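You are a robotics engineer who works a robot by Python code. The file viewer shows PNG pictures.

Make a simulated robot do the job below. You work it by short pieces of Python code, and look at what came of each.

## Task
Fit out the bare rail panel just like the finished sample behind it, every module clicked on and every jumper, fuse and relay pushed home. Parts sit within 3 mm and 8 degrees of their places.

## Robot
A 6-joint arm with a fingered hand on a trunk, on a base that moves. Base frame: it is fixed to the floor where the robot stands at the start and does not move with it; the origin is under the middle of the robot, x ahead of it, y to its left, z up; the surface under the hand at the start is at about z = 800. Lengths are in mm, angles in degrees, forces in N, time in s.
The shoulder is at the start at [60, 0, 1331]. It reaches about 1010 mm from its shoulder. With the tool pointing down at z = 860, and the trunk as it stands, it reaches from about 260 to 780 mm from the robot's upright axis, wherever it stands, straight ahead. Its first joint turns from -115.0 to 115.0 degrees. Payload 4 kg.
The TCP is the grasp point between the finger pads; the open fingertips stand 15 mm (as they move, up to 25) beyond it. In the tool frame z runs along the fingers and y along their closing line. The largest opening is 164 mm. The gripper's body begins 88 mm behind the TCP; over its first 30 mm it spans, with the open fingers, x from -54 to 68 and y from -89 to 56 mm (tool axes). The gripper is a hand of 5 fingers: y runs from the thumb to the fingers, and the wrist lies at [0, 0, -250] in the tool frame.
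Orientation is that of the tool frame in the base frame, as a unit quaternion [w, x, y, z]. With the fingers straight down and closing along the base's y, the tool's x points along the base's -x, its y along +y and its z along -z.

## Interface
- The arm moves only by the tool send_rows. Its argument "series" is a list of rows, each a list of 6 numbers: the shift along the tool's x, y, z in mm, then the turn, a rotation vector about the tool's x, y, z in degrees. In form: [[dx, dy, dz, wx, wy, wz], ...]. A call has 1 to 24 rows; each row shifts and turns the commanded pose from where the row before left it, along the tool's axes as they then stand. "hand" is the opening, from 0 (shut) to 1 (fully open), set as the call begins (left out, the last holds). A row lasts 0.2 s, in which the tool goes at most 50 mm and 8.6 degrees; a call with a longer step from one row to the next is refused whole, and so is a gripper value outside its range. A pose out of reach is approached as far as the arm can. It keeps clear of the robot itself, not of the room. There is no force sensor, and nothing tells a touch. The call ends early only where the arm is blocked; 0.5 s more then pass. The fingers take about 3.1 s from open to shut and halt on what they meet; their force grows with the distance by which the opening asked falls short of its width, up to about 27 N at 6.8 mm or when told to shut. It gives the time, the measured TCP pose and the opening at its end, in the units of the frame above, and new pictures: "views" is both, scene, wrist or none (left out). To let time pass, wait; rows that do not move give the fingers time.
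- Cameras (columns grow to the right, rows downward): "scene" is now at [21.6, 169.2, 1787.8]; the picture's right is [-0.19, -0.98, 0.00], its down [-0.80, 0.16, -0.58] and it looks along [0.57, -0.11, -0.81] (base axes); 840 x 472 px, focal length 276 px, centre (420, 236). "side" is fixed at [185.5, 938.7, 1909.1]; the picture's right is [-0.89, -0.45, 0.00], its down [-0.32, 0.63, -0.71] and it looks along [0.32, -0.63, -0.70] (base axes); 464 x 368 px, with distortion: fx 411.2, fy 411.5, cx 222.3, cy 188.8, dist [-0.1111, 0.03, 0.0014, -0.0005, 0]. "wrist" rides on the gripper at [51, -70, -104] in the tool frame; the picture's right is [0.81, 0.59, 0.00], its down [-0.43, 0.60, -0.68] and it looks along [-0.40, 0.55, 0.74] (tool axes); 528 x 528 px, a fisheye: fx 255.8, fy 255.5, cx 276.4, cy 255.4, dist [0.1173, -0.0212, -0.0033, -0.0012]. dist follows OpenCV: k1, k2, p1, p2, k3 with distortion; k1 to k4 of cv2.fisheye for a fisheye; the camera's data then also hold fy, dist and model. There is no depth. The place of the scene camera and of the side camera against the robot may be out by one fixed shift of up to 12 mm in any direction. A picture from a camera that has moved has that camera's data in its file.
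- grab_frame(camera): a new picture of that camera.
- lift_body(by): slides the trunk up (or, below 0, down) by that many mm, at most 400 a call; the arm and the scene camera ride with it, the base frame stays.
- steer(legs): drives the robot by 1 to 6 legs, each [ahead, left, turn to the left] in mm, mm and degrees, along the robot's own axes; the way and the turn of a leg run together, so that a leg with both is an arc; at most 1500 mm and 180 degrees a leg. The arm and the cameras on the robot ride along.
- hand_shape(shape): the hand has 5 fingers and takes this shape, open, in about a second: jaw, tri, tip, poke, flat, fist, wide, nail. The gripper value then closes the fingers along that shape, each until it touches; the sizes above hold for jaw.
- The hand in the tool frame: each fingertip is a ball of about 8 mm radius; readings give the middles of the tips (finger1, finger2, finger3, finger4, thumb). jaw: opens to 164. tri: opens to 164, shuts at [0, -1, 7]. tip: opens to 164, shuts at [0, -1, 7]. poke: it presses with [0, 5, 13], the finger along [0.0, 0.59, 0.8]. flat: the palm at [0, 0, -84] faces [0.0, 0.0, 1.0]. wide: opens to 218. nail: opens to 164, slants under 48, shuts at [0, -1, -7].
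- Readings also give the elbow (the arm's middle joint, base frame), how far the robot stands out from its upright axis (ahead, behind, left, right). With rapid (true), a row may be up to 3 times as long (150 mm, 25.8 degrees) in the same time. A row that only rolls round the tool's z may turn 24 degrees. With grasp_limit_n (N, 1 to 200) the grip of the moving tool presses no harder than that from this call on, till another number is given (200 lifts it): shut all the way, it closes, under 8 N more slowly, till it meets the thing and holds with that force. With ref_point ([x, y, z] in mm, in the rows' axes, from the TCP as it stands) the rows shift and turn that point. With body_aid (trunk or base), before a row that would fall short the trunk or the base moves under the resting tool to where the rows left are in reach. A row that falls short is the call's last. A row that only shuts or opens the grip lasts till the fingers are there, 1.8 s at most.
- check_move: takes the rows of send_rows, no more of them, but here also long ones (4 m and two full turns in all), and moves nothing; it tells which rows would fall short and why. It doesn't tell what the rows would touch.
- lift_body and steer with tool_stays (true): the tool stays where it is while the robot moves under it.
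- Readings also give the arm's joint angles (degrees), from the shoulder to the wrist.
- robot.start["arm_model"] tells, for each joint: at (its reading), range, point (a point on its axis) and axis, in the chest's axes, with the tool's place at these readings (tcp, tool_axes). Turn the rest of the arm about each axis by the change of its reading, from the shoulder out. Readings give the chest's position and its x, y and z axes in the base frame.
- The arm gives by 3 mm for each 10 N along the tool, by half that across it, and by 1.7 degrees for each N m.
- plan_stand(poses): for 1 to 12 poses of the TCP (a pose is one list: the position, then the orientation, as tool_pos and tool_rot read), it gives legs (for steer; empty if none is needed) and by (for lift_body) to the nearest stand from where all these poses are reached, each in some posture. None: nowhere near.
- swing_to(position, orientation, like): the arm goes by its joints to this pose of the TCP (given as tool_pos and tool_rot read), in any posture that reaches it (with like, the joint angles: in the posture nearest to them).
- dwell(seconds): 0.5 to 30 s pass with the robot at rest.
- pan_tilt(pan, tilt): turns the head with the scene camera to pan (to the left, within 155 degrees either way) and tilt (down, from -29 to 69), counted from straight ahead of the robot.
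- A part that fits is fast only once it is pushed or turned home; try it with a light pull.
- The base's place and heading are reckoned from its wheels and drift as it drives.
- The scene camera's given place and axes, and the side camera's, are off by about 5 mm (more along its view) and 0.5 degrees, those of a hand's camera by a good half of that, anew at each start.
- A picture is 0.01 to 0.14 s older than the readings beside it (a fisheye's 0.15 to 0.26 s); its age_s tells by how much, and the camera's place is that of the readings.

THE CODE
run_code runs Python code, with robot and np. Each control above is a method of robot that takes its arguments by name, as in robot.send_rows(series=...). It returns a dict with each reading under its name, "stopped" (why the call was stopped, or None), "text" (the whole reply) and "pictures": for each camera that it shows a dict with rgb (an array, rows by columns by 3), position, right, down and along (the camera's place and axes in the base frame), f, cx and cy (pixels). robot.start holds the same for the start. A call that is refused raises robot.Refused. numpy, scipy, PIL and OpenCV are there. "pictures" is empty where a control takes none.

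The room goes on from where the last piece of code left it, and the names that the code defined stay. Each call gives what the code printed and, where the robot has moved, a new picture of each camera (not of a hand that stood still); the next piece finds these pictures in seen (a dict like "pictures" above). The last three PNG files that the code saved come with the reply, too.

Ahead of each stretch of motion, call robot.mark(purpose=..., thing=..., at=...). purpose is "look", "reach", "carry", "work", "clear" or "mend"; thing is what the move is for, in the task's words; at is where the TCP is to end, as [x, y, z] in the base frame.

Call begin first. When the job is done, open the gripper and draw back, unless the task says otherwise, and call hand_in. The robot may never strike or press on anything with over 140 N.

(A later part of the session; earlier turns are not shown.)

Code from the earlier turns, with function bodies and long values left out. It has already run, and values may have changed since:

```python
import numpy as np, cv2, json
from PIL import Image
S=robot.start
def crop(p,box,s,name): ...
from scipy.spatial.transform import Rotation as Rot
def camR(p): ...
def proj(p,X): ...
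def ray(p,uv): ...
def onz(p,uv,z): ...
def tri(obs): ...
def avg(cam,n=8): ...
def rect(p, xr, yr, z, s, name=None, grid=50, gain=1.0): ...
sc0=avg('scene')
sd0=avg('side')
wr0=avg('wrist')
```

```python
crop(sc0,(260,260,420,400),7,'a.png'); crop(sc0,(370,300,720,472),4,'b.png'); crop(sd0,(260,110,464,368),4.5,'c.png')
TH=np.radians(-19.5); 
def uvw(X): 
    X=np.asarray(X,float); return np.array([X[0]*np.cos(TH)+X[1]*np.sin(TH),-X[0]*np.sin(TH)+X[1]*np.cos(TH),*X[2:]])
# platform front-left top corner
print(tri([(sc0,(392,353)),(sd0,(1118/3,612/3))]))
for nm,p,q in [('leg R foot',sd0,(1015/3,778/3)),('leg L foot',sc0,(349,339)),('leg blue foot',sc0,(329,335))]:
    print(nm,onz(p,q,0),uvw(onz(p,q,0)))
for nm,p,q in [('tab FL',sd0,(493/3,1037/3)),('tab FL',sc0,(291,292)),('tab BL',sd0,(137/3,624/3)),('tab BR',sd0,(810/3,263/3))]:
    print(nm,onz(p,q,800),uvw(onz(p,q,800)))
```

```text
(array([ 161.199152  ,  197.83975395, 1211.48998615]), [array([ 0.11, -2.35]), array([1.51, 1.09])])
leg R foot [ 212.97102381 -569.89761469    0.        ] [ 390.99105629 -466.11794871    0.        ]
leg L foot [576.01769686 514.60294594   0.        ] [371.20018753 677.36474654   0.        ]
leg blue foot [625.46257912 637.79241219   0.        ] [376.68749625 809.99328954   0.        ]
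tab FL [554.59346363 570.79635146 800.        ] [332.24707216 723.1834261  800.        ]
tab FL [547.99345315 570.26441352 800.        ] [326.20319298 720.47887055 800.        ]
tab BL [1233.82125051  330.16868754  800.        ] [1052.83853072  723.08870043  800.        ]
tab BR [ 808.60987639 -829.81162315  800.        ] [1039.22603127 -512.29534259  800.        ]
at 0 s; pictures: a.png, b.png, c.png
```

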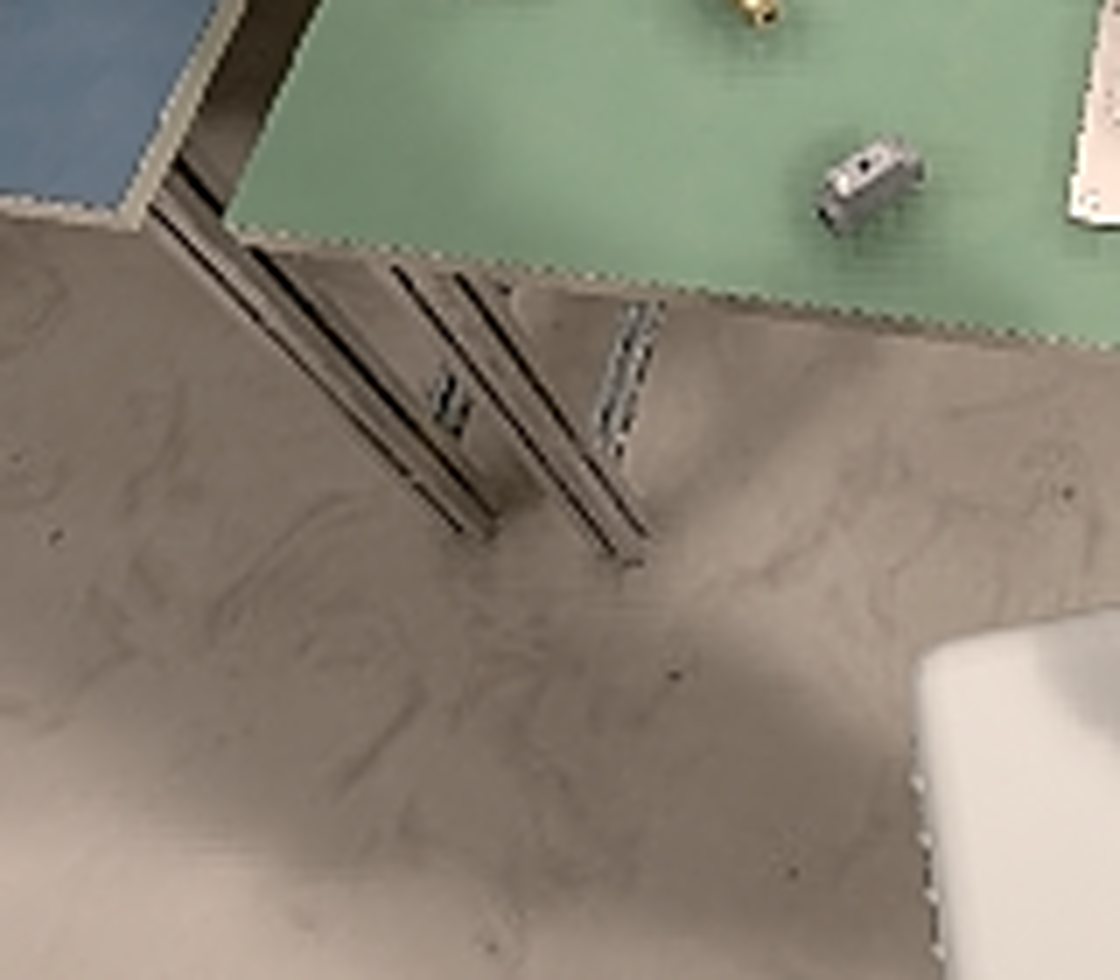

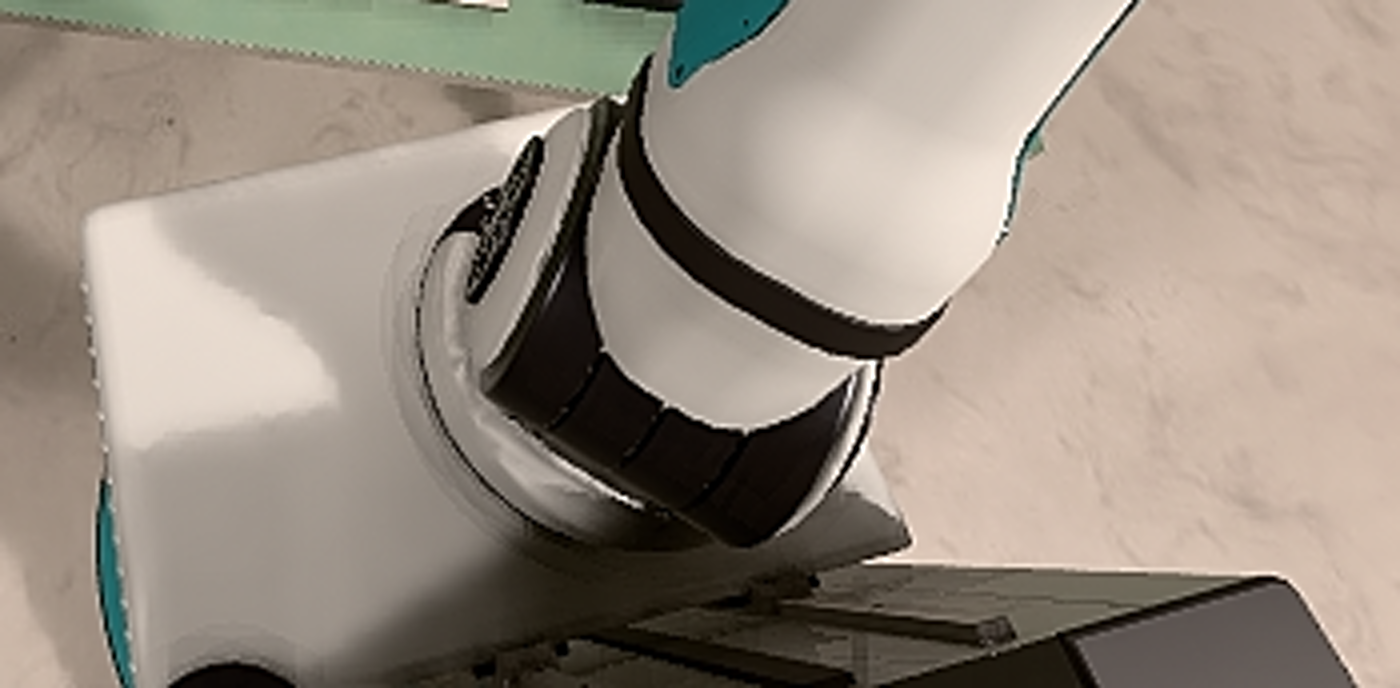

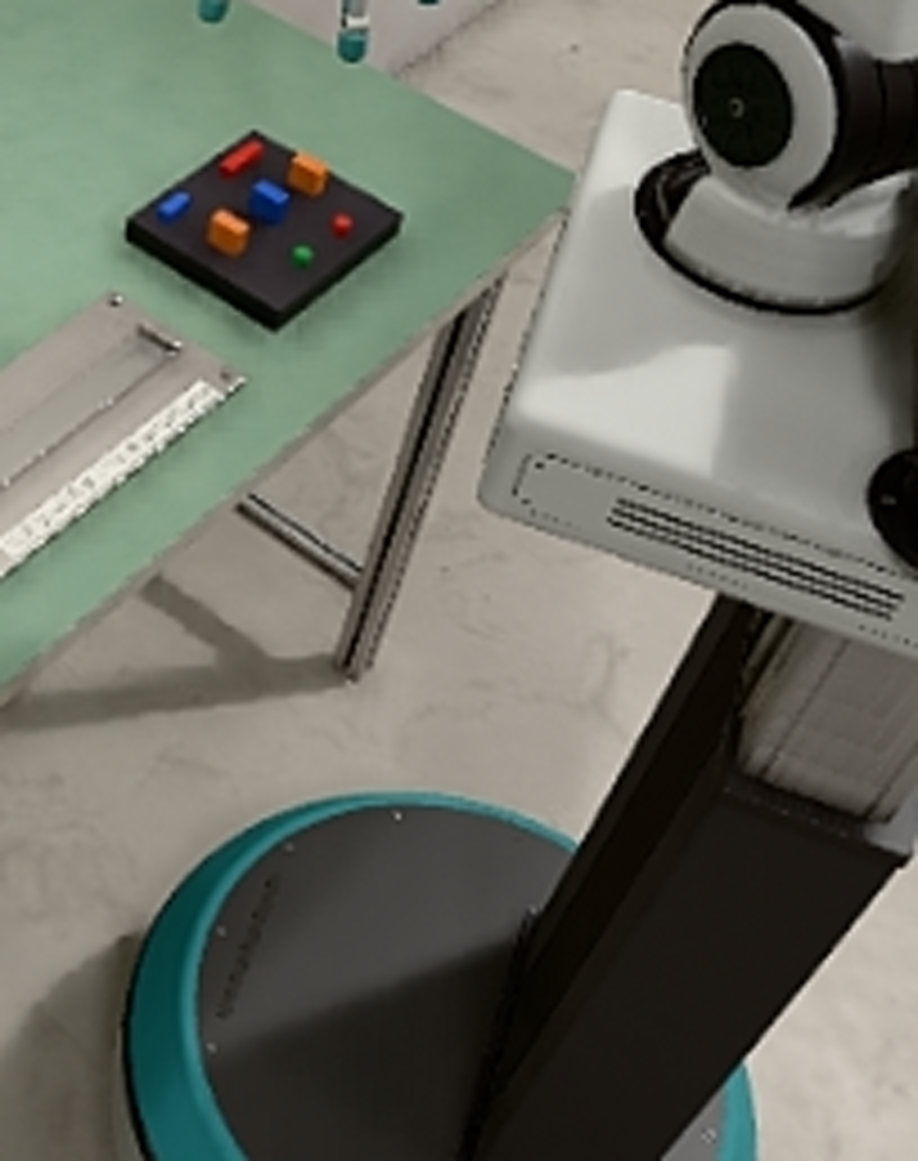

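```python
RW=Rot.from_euler('z',TH).as_matrix()   # table frame -> base frame
def toB(X): return RW@np.asarray(X,float)
def toW(X): return RW.T@np.asarray(X,float)
def camW(p):
    q=dict(p)
    for k in('position','right','down','along'): q[k]=RW.T@np.asarray(p[k],float)
    return q
def show(r,keys=('time','stopped','grip_width','shape','joint angles','robot x, y, heading','chest position')):
    P,R=poseW(r)
    print('W pos',np.round(P,1),'yaw %.2f'%np.degrees(np.arctan2(R[1,1],R[0,1])),'z-axis',np.round(R[:,2],4),{k:r.get(k) for k in keys})
def poseW(r):
    q=r['tool_rot']; return toW(r['tool_pos']), RW.T@Rot.from_quat([q[1],q[2],q[3],q[0]]).as_matrix()
tgt=toB([215,350,0])[:2]; th=TH
V=np.array([[np.sin(th)/th,-(1-np.cos(th))/th],[(1-np.cos(th))/th,np.sin(th)/th]])
leg=np.linalg.solve(V,tgt); print(tgt,leg)
robot.mark(purpose='reach',thing='first module (black end clamp): stand at the bench',at=toB([613,56,1124]).round().tolist())
r=robot.steer(legs=[[float(leg[0]),float(leg[1]),-19.5]])
print(r['text']); show(r)
```

```text
[319.50032132 258.15604715] [272.48004188 310.0285979 ]
time: 3.0
tool_pos: [596.8, -153.1, 1125.6]
tool_rot: [-0.001, 0.171, 0.985, 0.0]
grip_width: 164.1
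shape: jaw
fingertips: [[85.6, -27.7, 6.8], [53.1, 73.7, 6.3], [-52.7, 72.7, 7.7], [-84.8, -27.5, 7.1], [0.1, -90.0, 7.5]]
joint angles: [41.1, 19.0, 0.0, 119.5, -0.1, 41.5, -131.0]
elbow: [451.4, 106.9, 1651.1]
trunk travel left (down, up): [-859.0, 131.0]
robot x, y, heading: [318.4, 260.4, -19.7]
stands out: [496.0, 338.0, 308.0, 394.0]
chest position: [321.6, 257.5, 1330.7]
chest axes: [[0.9415, -0.3371, -0.001], [0.3371, 0.9415, 0.0001], [0.001, -0.0004, 1.0]]
head pan, tilt: [-11.2, 54.5]
W pos [ 613.7   54.9 1125.6] yaw 89.80 z-axis [-2.e-03 -3.e-04 -1.e+00] {'time': 3.0, 'stopped': None, 'grip_width': 164.1, 'shape': 'jaw', 'joint angles': [41.1, 19.0, 0.0, 119.5, -0.1, 41.5, -131.0], 'robot x, y, heading': [318.4, 260.4, -19.7], 'chest position': [321.6, 257.5, 1330.7]}
at 3 s; pictures: scene, wrist, side
```

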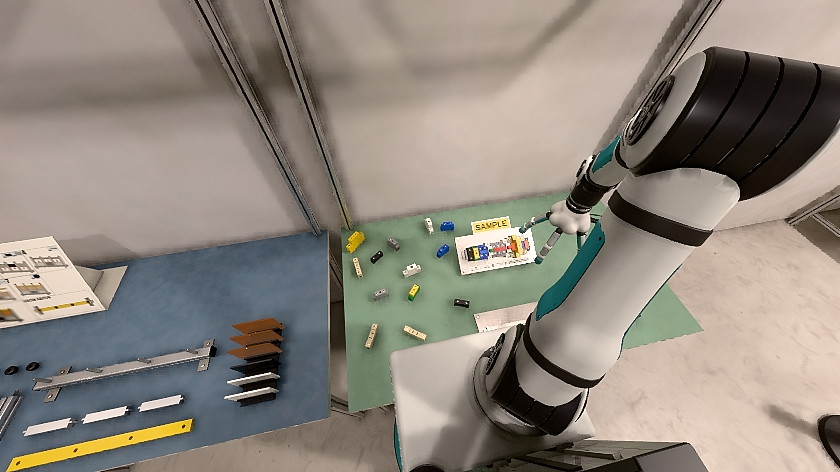

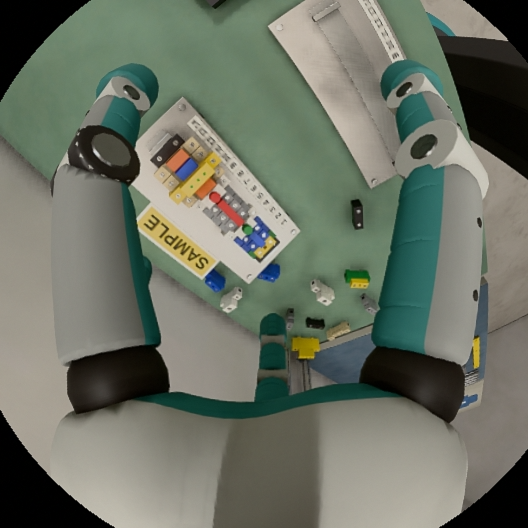

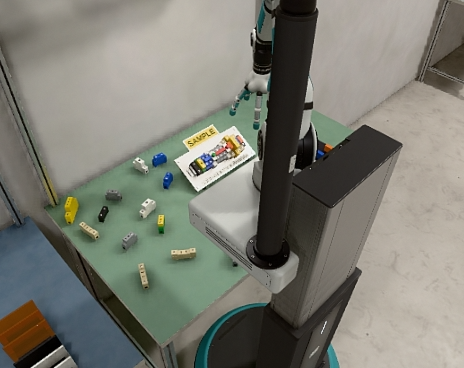

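```python
def avgW(cam,n=6): return camW(avg(cam,n))
sc0W,sd0W,wr0W=camW(sc0),camW(sd0),camW(wr0)
sc1=avgW('scene'); sd1=avgW('side'); wr1=avgW('wrist',10)
print(sd1['position'],sd0W['position'])
r=robot.hand_shape(shape='tip'); print(r['text'])
wr1b=avgW('wrist',10); sc1b=avgW('scene',3)
crop(wr1,(125,85,315,300),6,'a.png'); crop(wr1b,(0,0,528,528),2,'b.png'); rect(sc1,(400,1080),(-100,750),800,1.6,'c.png');
```

```text
[-138.48450217  946.77874008 1909.1       ] [-138.48450217  946.77874008 1909.1       ]
time: 3.9
tool_pos: [596.5, -153.1, 1125.7]
tool_rot: [-0.001, 0.171, 0.985, 0.0]
grip_width: 164.1
shape: tip
fingertips: [[108.3, -35.5, -6.2], [53.1, 73.7, 6.3], [-52.7, 72.7, 7.7], [-107.2, -34.1, -6.1], [0.1, -90.0, 7.5]]
joint angles: [41.1, 19.0, 0.0, 119.6, 0.0, 41.4, -131.0]
elbow: [451.4, 106.9, 1651.1]
trunk travel left (down, up): [-859.0, 131.0]
robot x, y, heading: [318.4, 260.5, -19.7]
stands out: [520.0, 338.0, 308.0, 394.0]
chest position: [321.4, 257.4, 1330.7]
chest axes: [[0.9415, -0.3371, -0.0009], [0.3371, 0.9415, 0.0002], [0.0007, -0.0005, 1.0]]
head pan, tilt: [-11.2, 54.5]
at 4 s; pictures: scene, wrist, side, a.png, b.png, c.png
```

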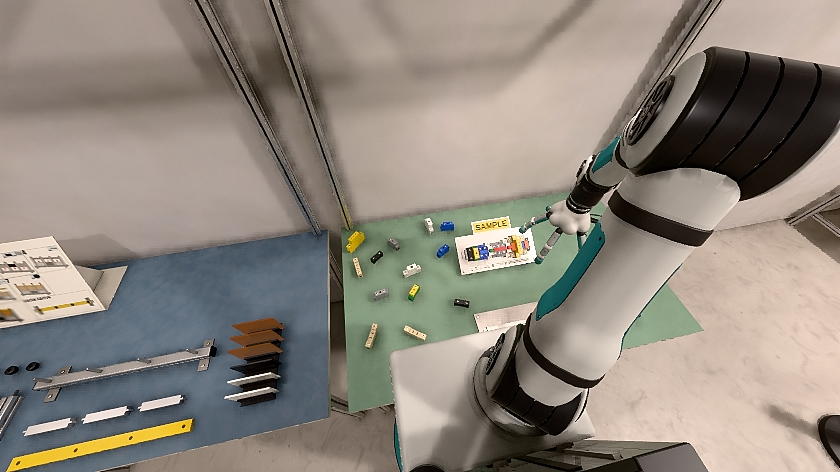

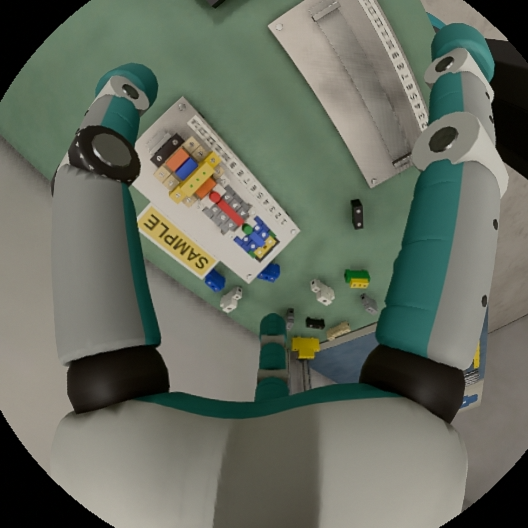

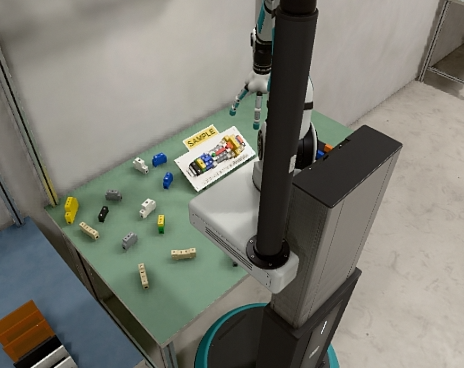

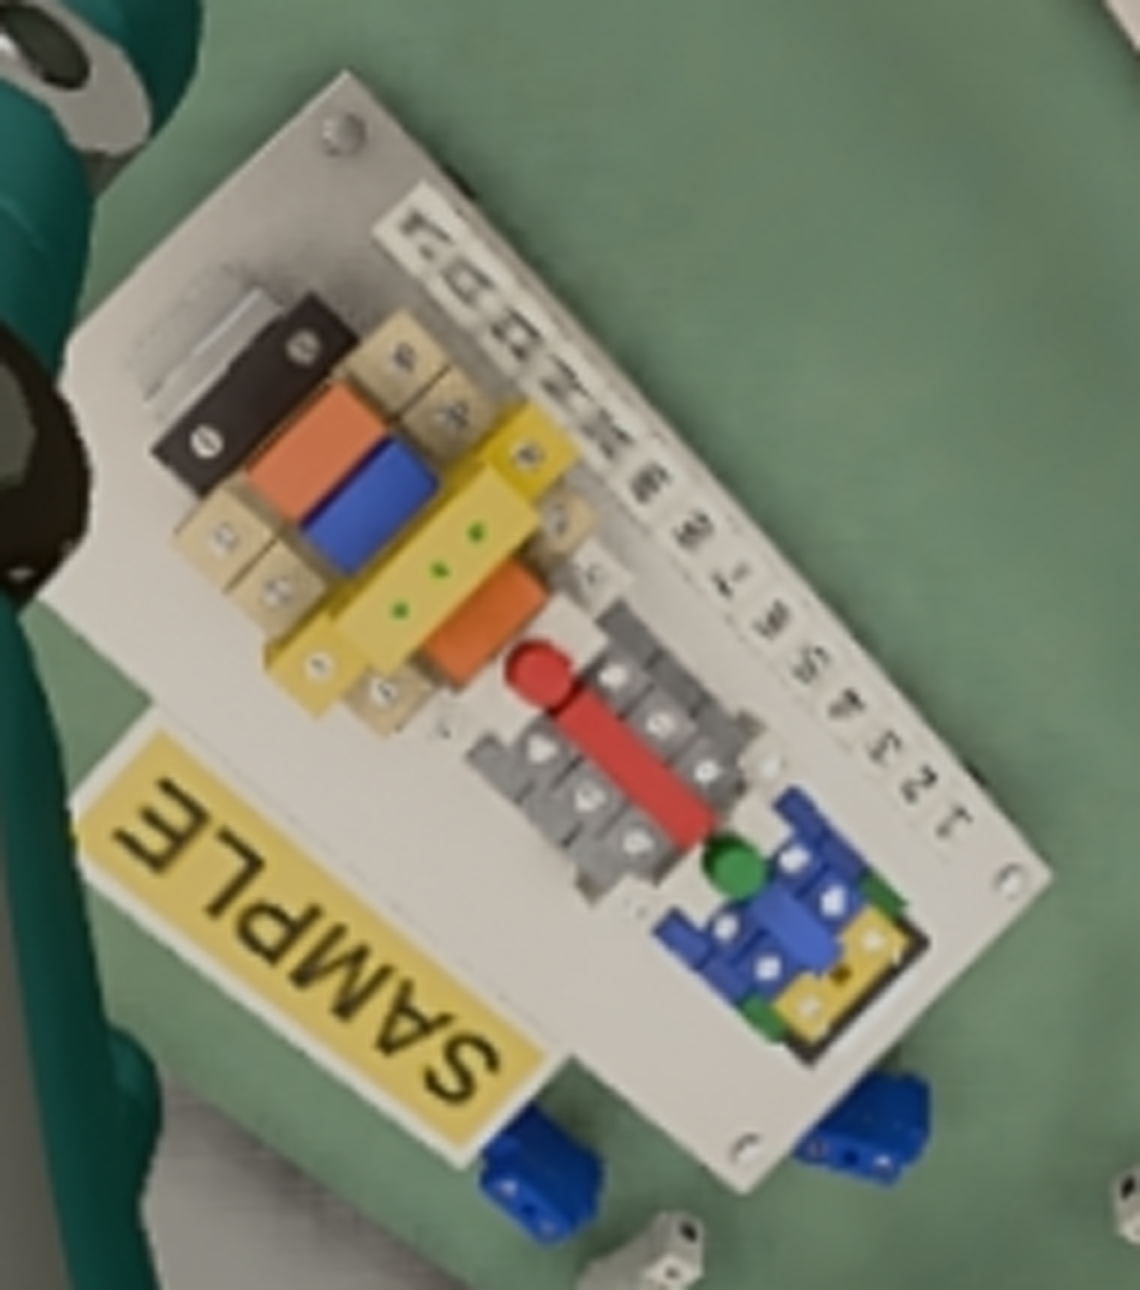

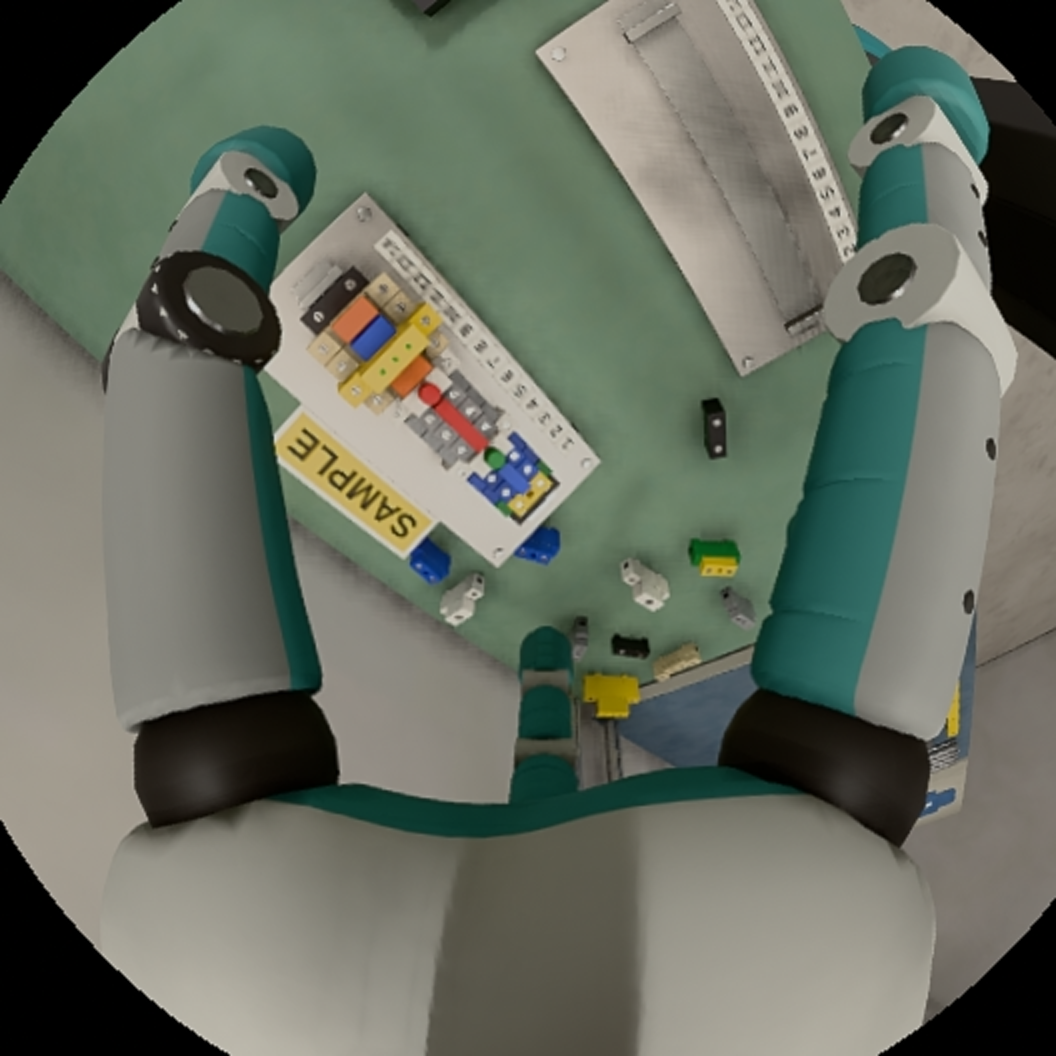

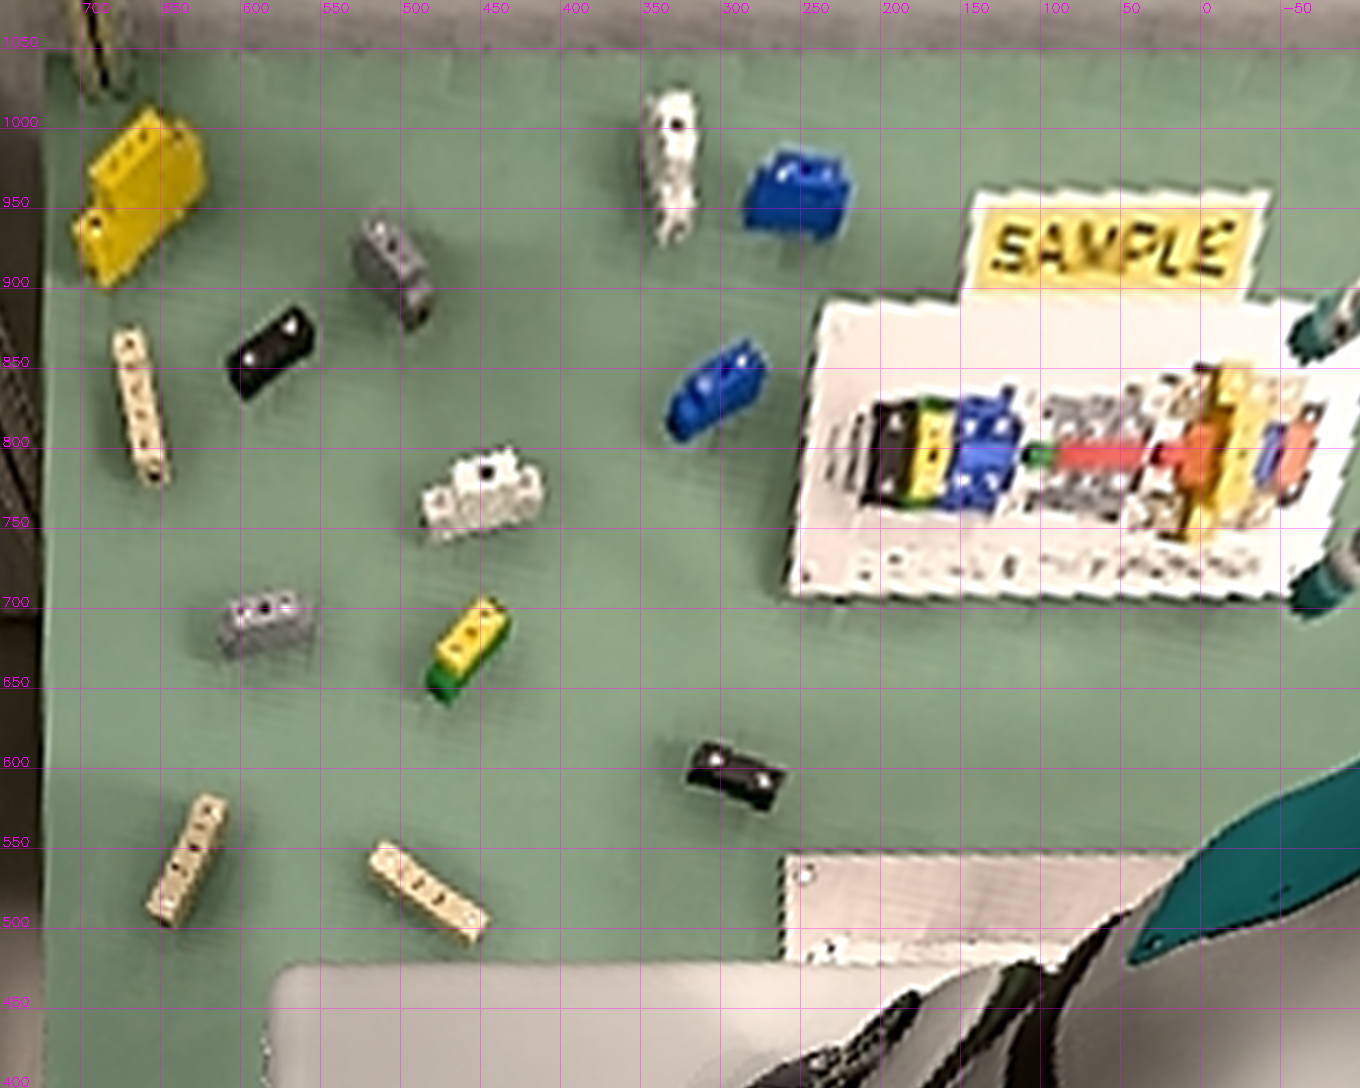

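```python
def cpx(box,s,pt): return (box[0]+(pt[0]+0.5)/s-0.5, box[1]+(pt[1]+0.5)/s-0.5)
b1=(125,85); b0=(120,0); bs=(40,100); bc=(300,160)
# sample plate corners
print('FR',tri([(wr1,cpx(b1,6,(345,68))),(wr0W,cpx(b0,3.5,(181,713))),(sd0W,cpx(bs,4,(865,214))),(sc0W,cpx(bc,5,(981,374)))]))
print('FL',tri([(wr1,cpx(b1,6,(1053,877))),(wr0W,cpx(b0,3.5,(407,1060))),(sd0W,cpx(bs,4,(632,366))),(sc0W,cpx(bc,5,(616,334)))]))
print('BL',tri([(wr1,cpx(b1,6,(745,1194))),(wr0W,cpx(b0,3.5,(238,1166))),(sd0W,cpx(bs,4,(536,245))),(sc0W,cpx(bc,5,(636,171)))]))
print('yellow top',tri([(wr1,cpx(b1,6,(438,570))),(wr0W,cpx(b0,3.5,(180,973)))]))
print('green',tri([(wr1,cpx(b1,6,(732,870))),(wr0W,cpx(b0,3.5,(270,1080)))]))
print('panel BR',tri([(wr1b,cpx((0,0),2,(535,50))),(wr0W,cpx(b0,3.5,(452,617))),(sd0W,cpx(bs,4,(980,298))),(sc0W,cpx(bc,5,(985,536)))]))
rect(wr1b,(380,640),(-90,340),803,3.2,'a.png',20); rect(wr0W,(380,640),(-90,340),803,3.2,'b.png',20);
```

```text
FR (array([708.35189791, -55.59487523, 819.26424225]), [array([0.13, 0.84]), array([ 0.31, -1.22]), array([1.05, 0.62]), array([-0.41, -1.35])])
FL (array([707.7407607 , 264.1573736 , 817.74455455]), [array([ 0.1 , -0.12]), array([ 0.07, -0.57]), array([1.05, 0.87]), array([-0.33, -1.44])])
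BL (array([838.96780988, 266.44627582, 889.33747482]), [array([-0.3, -0. ]), array([ 0.74, -1.31]), array([1.01, 0.25]), array([-0.66, -1.44])])
yellow top (array([733.84153325,  41.43194888, 920.64848495]), [array([ 0.24, -0.14]), array([-0.18,  0.03])])
green (array([739.40928907, 148.26973718, 913.69009335]), [array([ 0.05, -0.1 ]), array([-0.03,  0.04])])
panel BR (array([550.6714499 , -56.41260578, 808.84416757]), [array([-1.6,  1.1]), array([ 0.54, -0.97]), array([1.46, 0.22]), array([-1.09, -1.03])])
at 4 s; pictures: a.png, b.png
```

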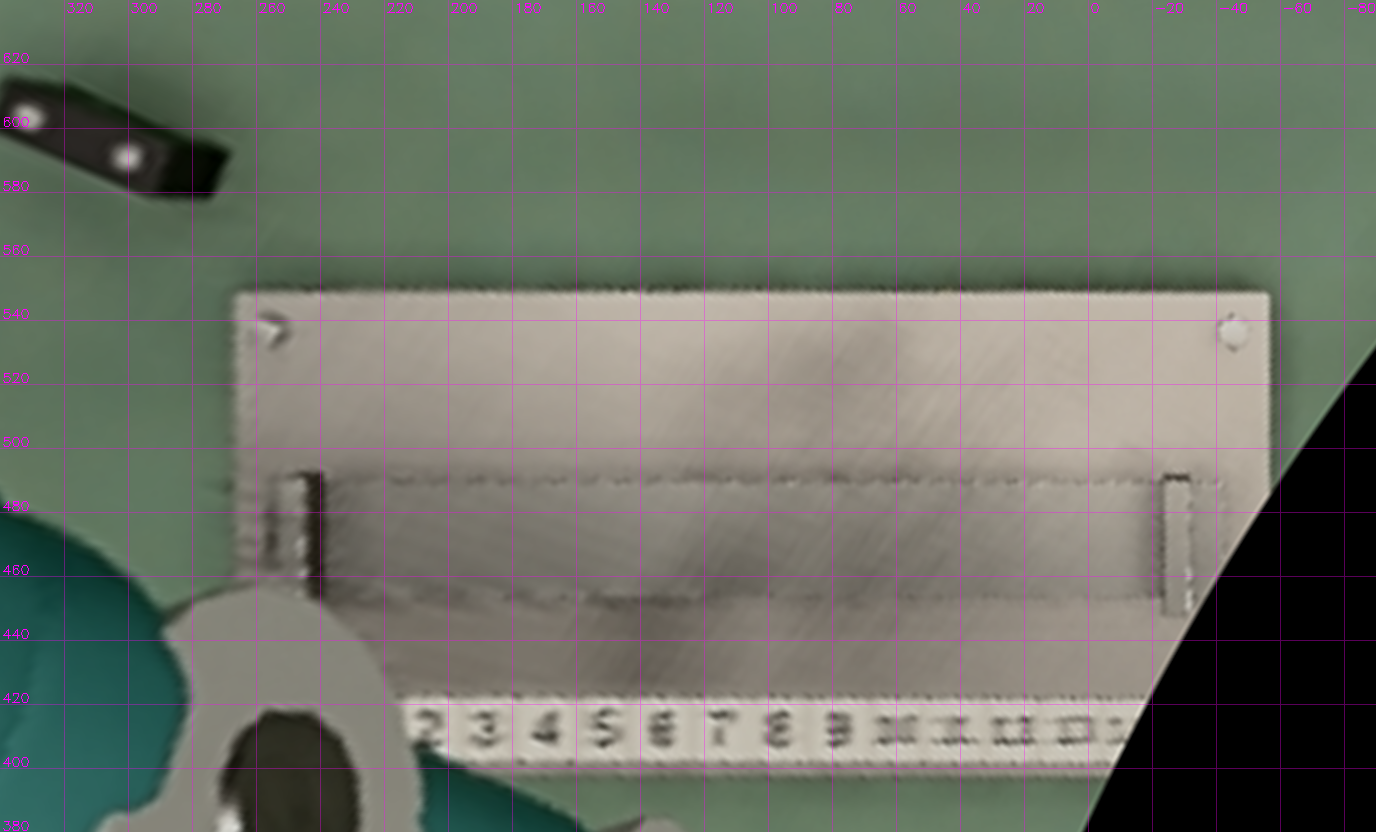

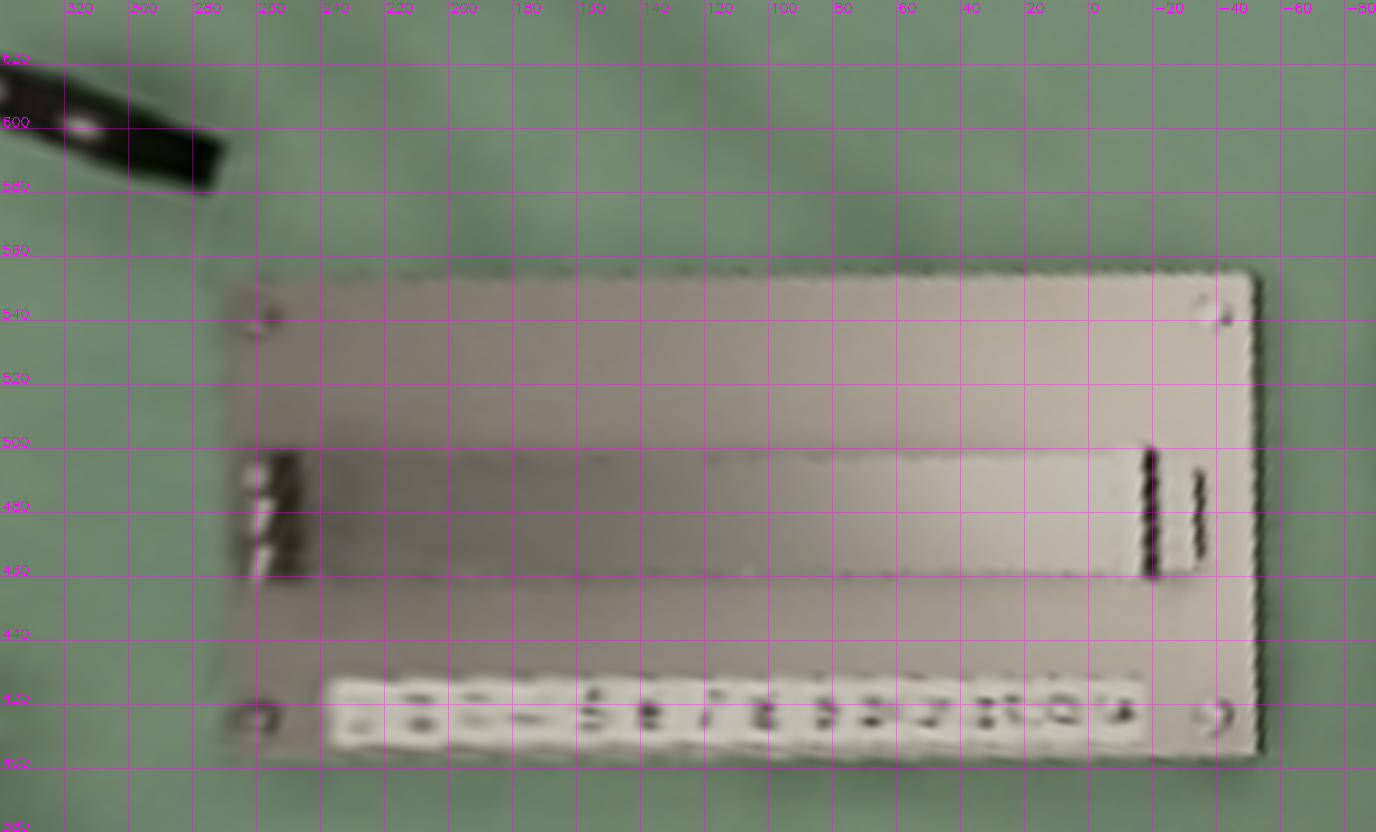

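```python
from scipy.spatial.transform import Slerp
def Ryaw(psi):
    a=np.radians(psi); return np.array([[-np.sin(a),np.cos(a),0],[np.cos(a),np.sin(a),0],[0,0,-1.]]).T
class St: pass
st=St(); st.P,st.R=poseW(r); st.r=r; LOG=[]
def mkrows(way,step=45.,astep=8.,roll=20.,P0=None,R0=None):
    P=st.P.copy() if P0 is None else P0.copy(); R=st.R.copy() if R0 is None else R0.copy(); rows=[]
    for w in way:
        P1=np.asarray(w[0],float); R1=w[1] if w[1] is not None else R; sp=w[2] if len(w)>2 else step
        rv=Rot.from_matrix(R.T@R1).as_rotvec() if len(w)<4 else np.radians(w[3])
        n=max(1,int(np.ceil(max(np.linalg.norm(P1-P)/sp,np.degrees(np.linalg.norm(rv))/astep)-1e-6)))
        d=(P1-P)/n
        for i in range(n):
            rows.append([*(R.T@d),*np.degrees(rv/n)]); P=P+d; R=R@Rot.from_rotvec(rv/n).as_matrix()
    return [[float(round(x,4)) for x in q] for q in rows],P,R
def applyrows(rows):
    for q in rows:
        st.P=st.P+st.R@np.array(q[:3]); st.R=st.R@Rot.from_rotvec(np.radians(q[3:])).as_matrix()
def send(rows,hand=None,verbose=True,**kw):
    while rows:
        ch,rows=rows[:24],rows[24:]
        a=dict(series=ch,**kw)
        if hand is not None: a['hand']=float(hand)
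        r=robot.send_rows(**a); applyrows(ch); st.r=r
        if r['stopped']: print('STOPPED',r['text']); st.P,st.R=poseW(r); break
    P,R=poseW(r); LOG.append((st.P.copy(),st.R.copy(),P,R,r))
    if verbose: print('t %.1f'%r['time'],'cmd',np.round(st.P,1),'err',np.round(P-st.P,2),'rot err',np.round(np.degrees(Rot.from_matrix(R@st.R.T).as_rotvec()),2),'grip',r['grip_width'],'q',r['joint angles'],'chest z',r['chest position'][2])
    return r
def go(way,hand=None,step=45.,astep=8.,**kw):
    rows,_,_=mkrows(way,step,astep); return send(rows,hand,**kw)
def chk(way,**kw):
    rows,_,_=mkrows(way,step=2000,astep=170); return robot.check_move(series=rows,**kw)['text']
def mark(p,t,at): robot.mark(purpose=p,thing=t,at=[float(x) for x in toB(at).round(1)])
mark('reach','black end clamp',[620,215,985])
r=go([([620,215,985],Ryaw(55))],hand=0.5,step=35)
print(r['fingertips'])
wr2=avgW('wrist',10); crop(wr2,(0,0,528,528),2.5,'a.png')
```

```text
t 6.4 cmd [620. 215. 985.] err [ 0.1  -2.09 -0.8 ] rot err [0.24 0.08 0.34] grip 81.8 q [21.7, 31.7, 0.0, 131.9, 0.7, 16.6, -77.8] chest z 1330.7
[[112.8, -37.9, -11.3], [28.4, 39.7, 6.2], [-27.3, 38.6, 6.5], [-111.7, -35.7, -11.4], [0.0, -48.1, 6.6]]
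at 6 s; pictures: scene, wrist, side, a.png
```

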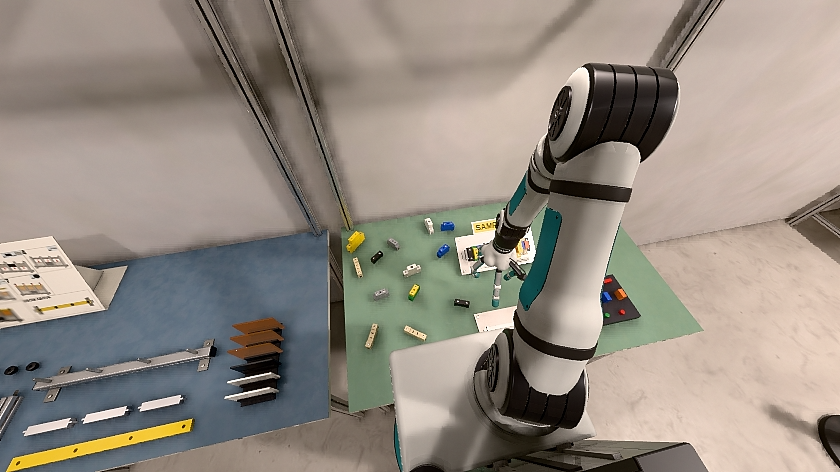

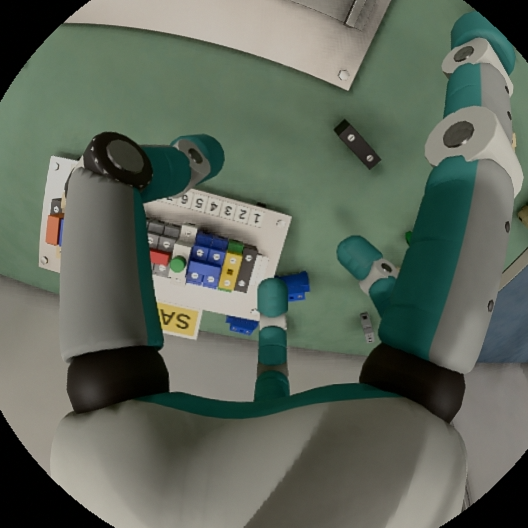

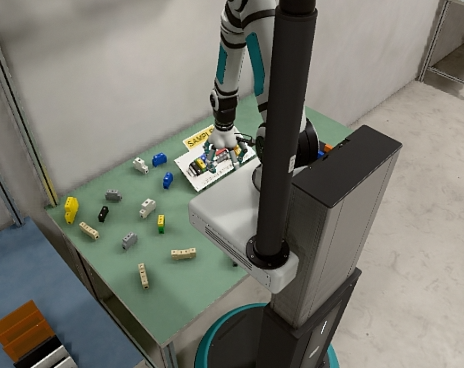

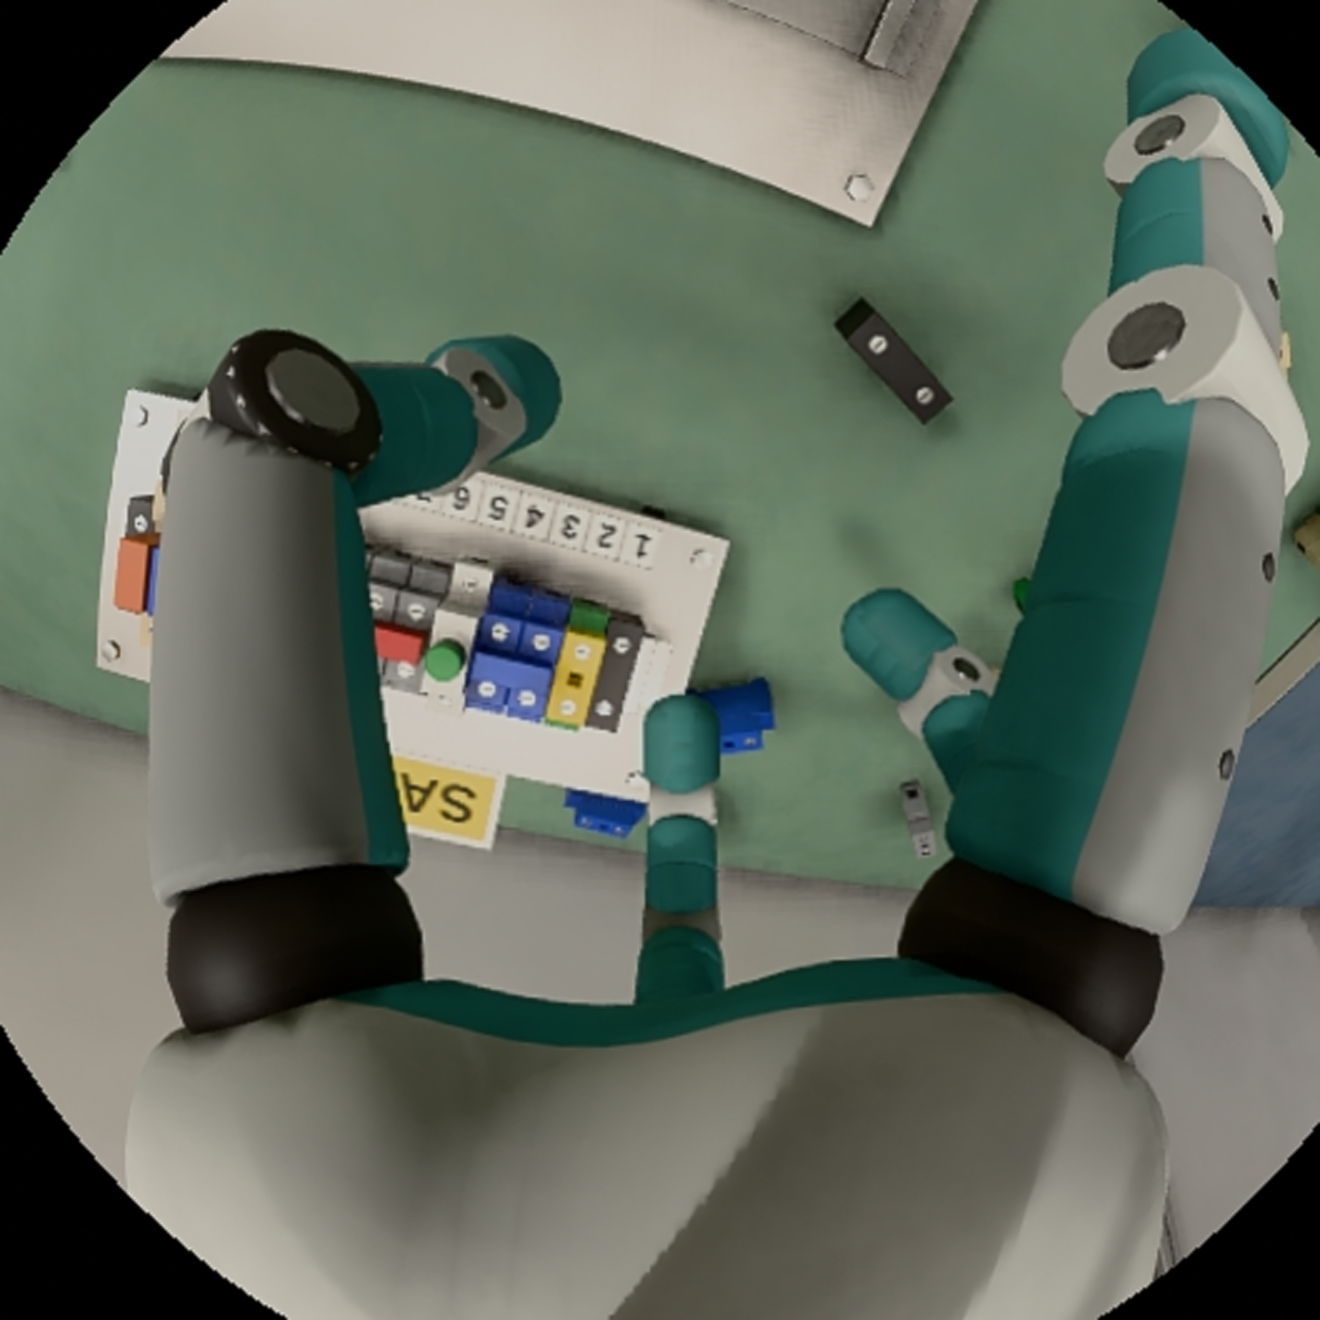

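```python
crop(wr2,(140,180,320,340),7,'a.png'); crop(wr2,(320,105,400,185),12,'b.png'); crop(wr1b,(260,255,390,370),10,'c.png')
P,R=poseW(st.r); print(R.T@(wr2['position']-P), camR(wr2)@R)
print(st.r['text'])
```

```text
[  52.31035541  -69.90237727 -104.89797123] [[ 0.80739094  0.5900475   0.00157414]
 [-0.43359377  0.59513264 -0.67659059]
 [-0.40007737  0.54562694  0.73631301]]
time: 6.4
tool_pos: [655.6, -6.3, 984.2]
tool_rot: [-0.001, 0.455, 0.89, 0.002]
grip_width: 81.8
shape: tip
fingertips: [[112.8, -37.9, -11.3], [28.4, 39.7, 6.2], [-27.3, 38.6, 6.5], [-111.7, -35.7, -11.4], [0.0, -48.1, 6.6]]
joint angles: [21.7, 31.7, 0.0, 131.9, 0.7, 16.6, -77.8]
elbow: [541.1, 91.2, 1609.4]
joints allow a turn about the tool's z of: [250.0, -90.0]
trunk travel left (down, up): [-859.0, 131.0]
robot x, y, heading: [318.4, 260.5, -19.7]
stands out: [490.0, 338.0, 308.0, 318.0]
chest position: [321.9, 257.8, 1330.7]
chest axes: [[0.9415, -0.3371, -0.0012], [0.3371, 0.9415, -0.0002], [0.0012, -0.0002, 1.0]]
head pan, tilt: [-11.2, 54.5]
at 6 s; pictures: a.png, b.png, c.png
```

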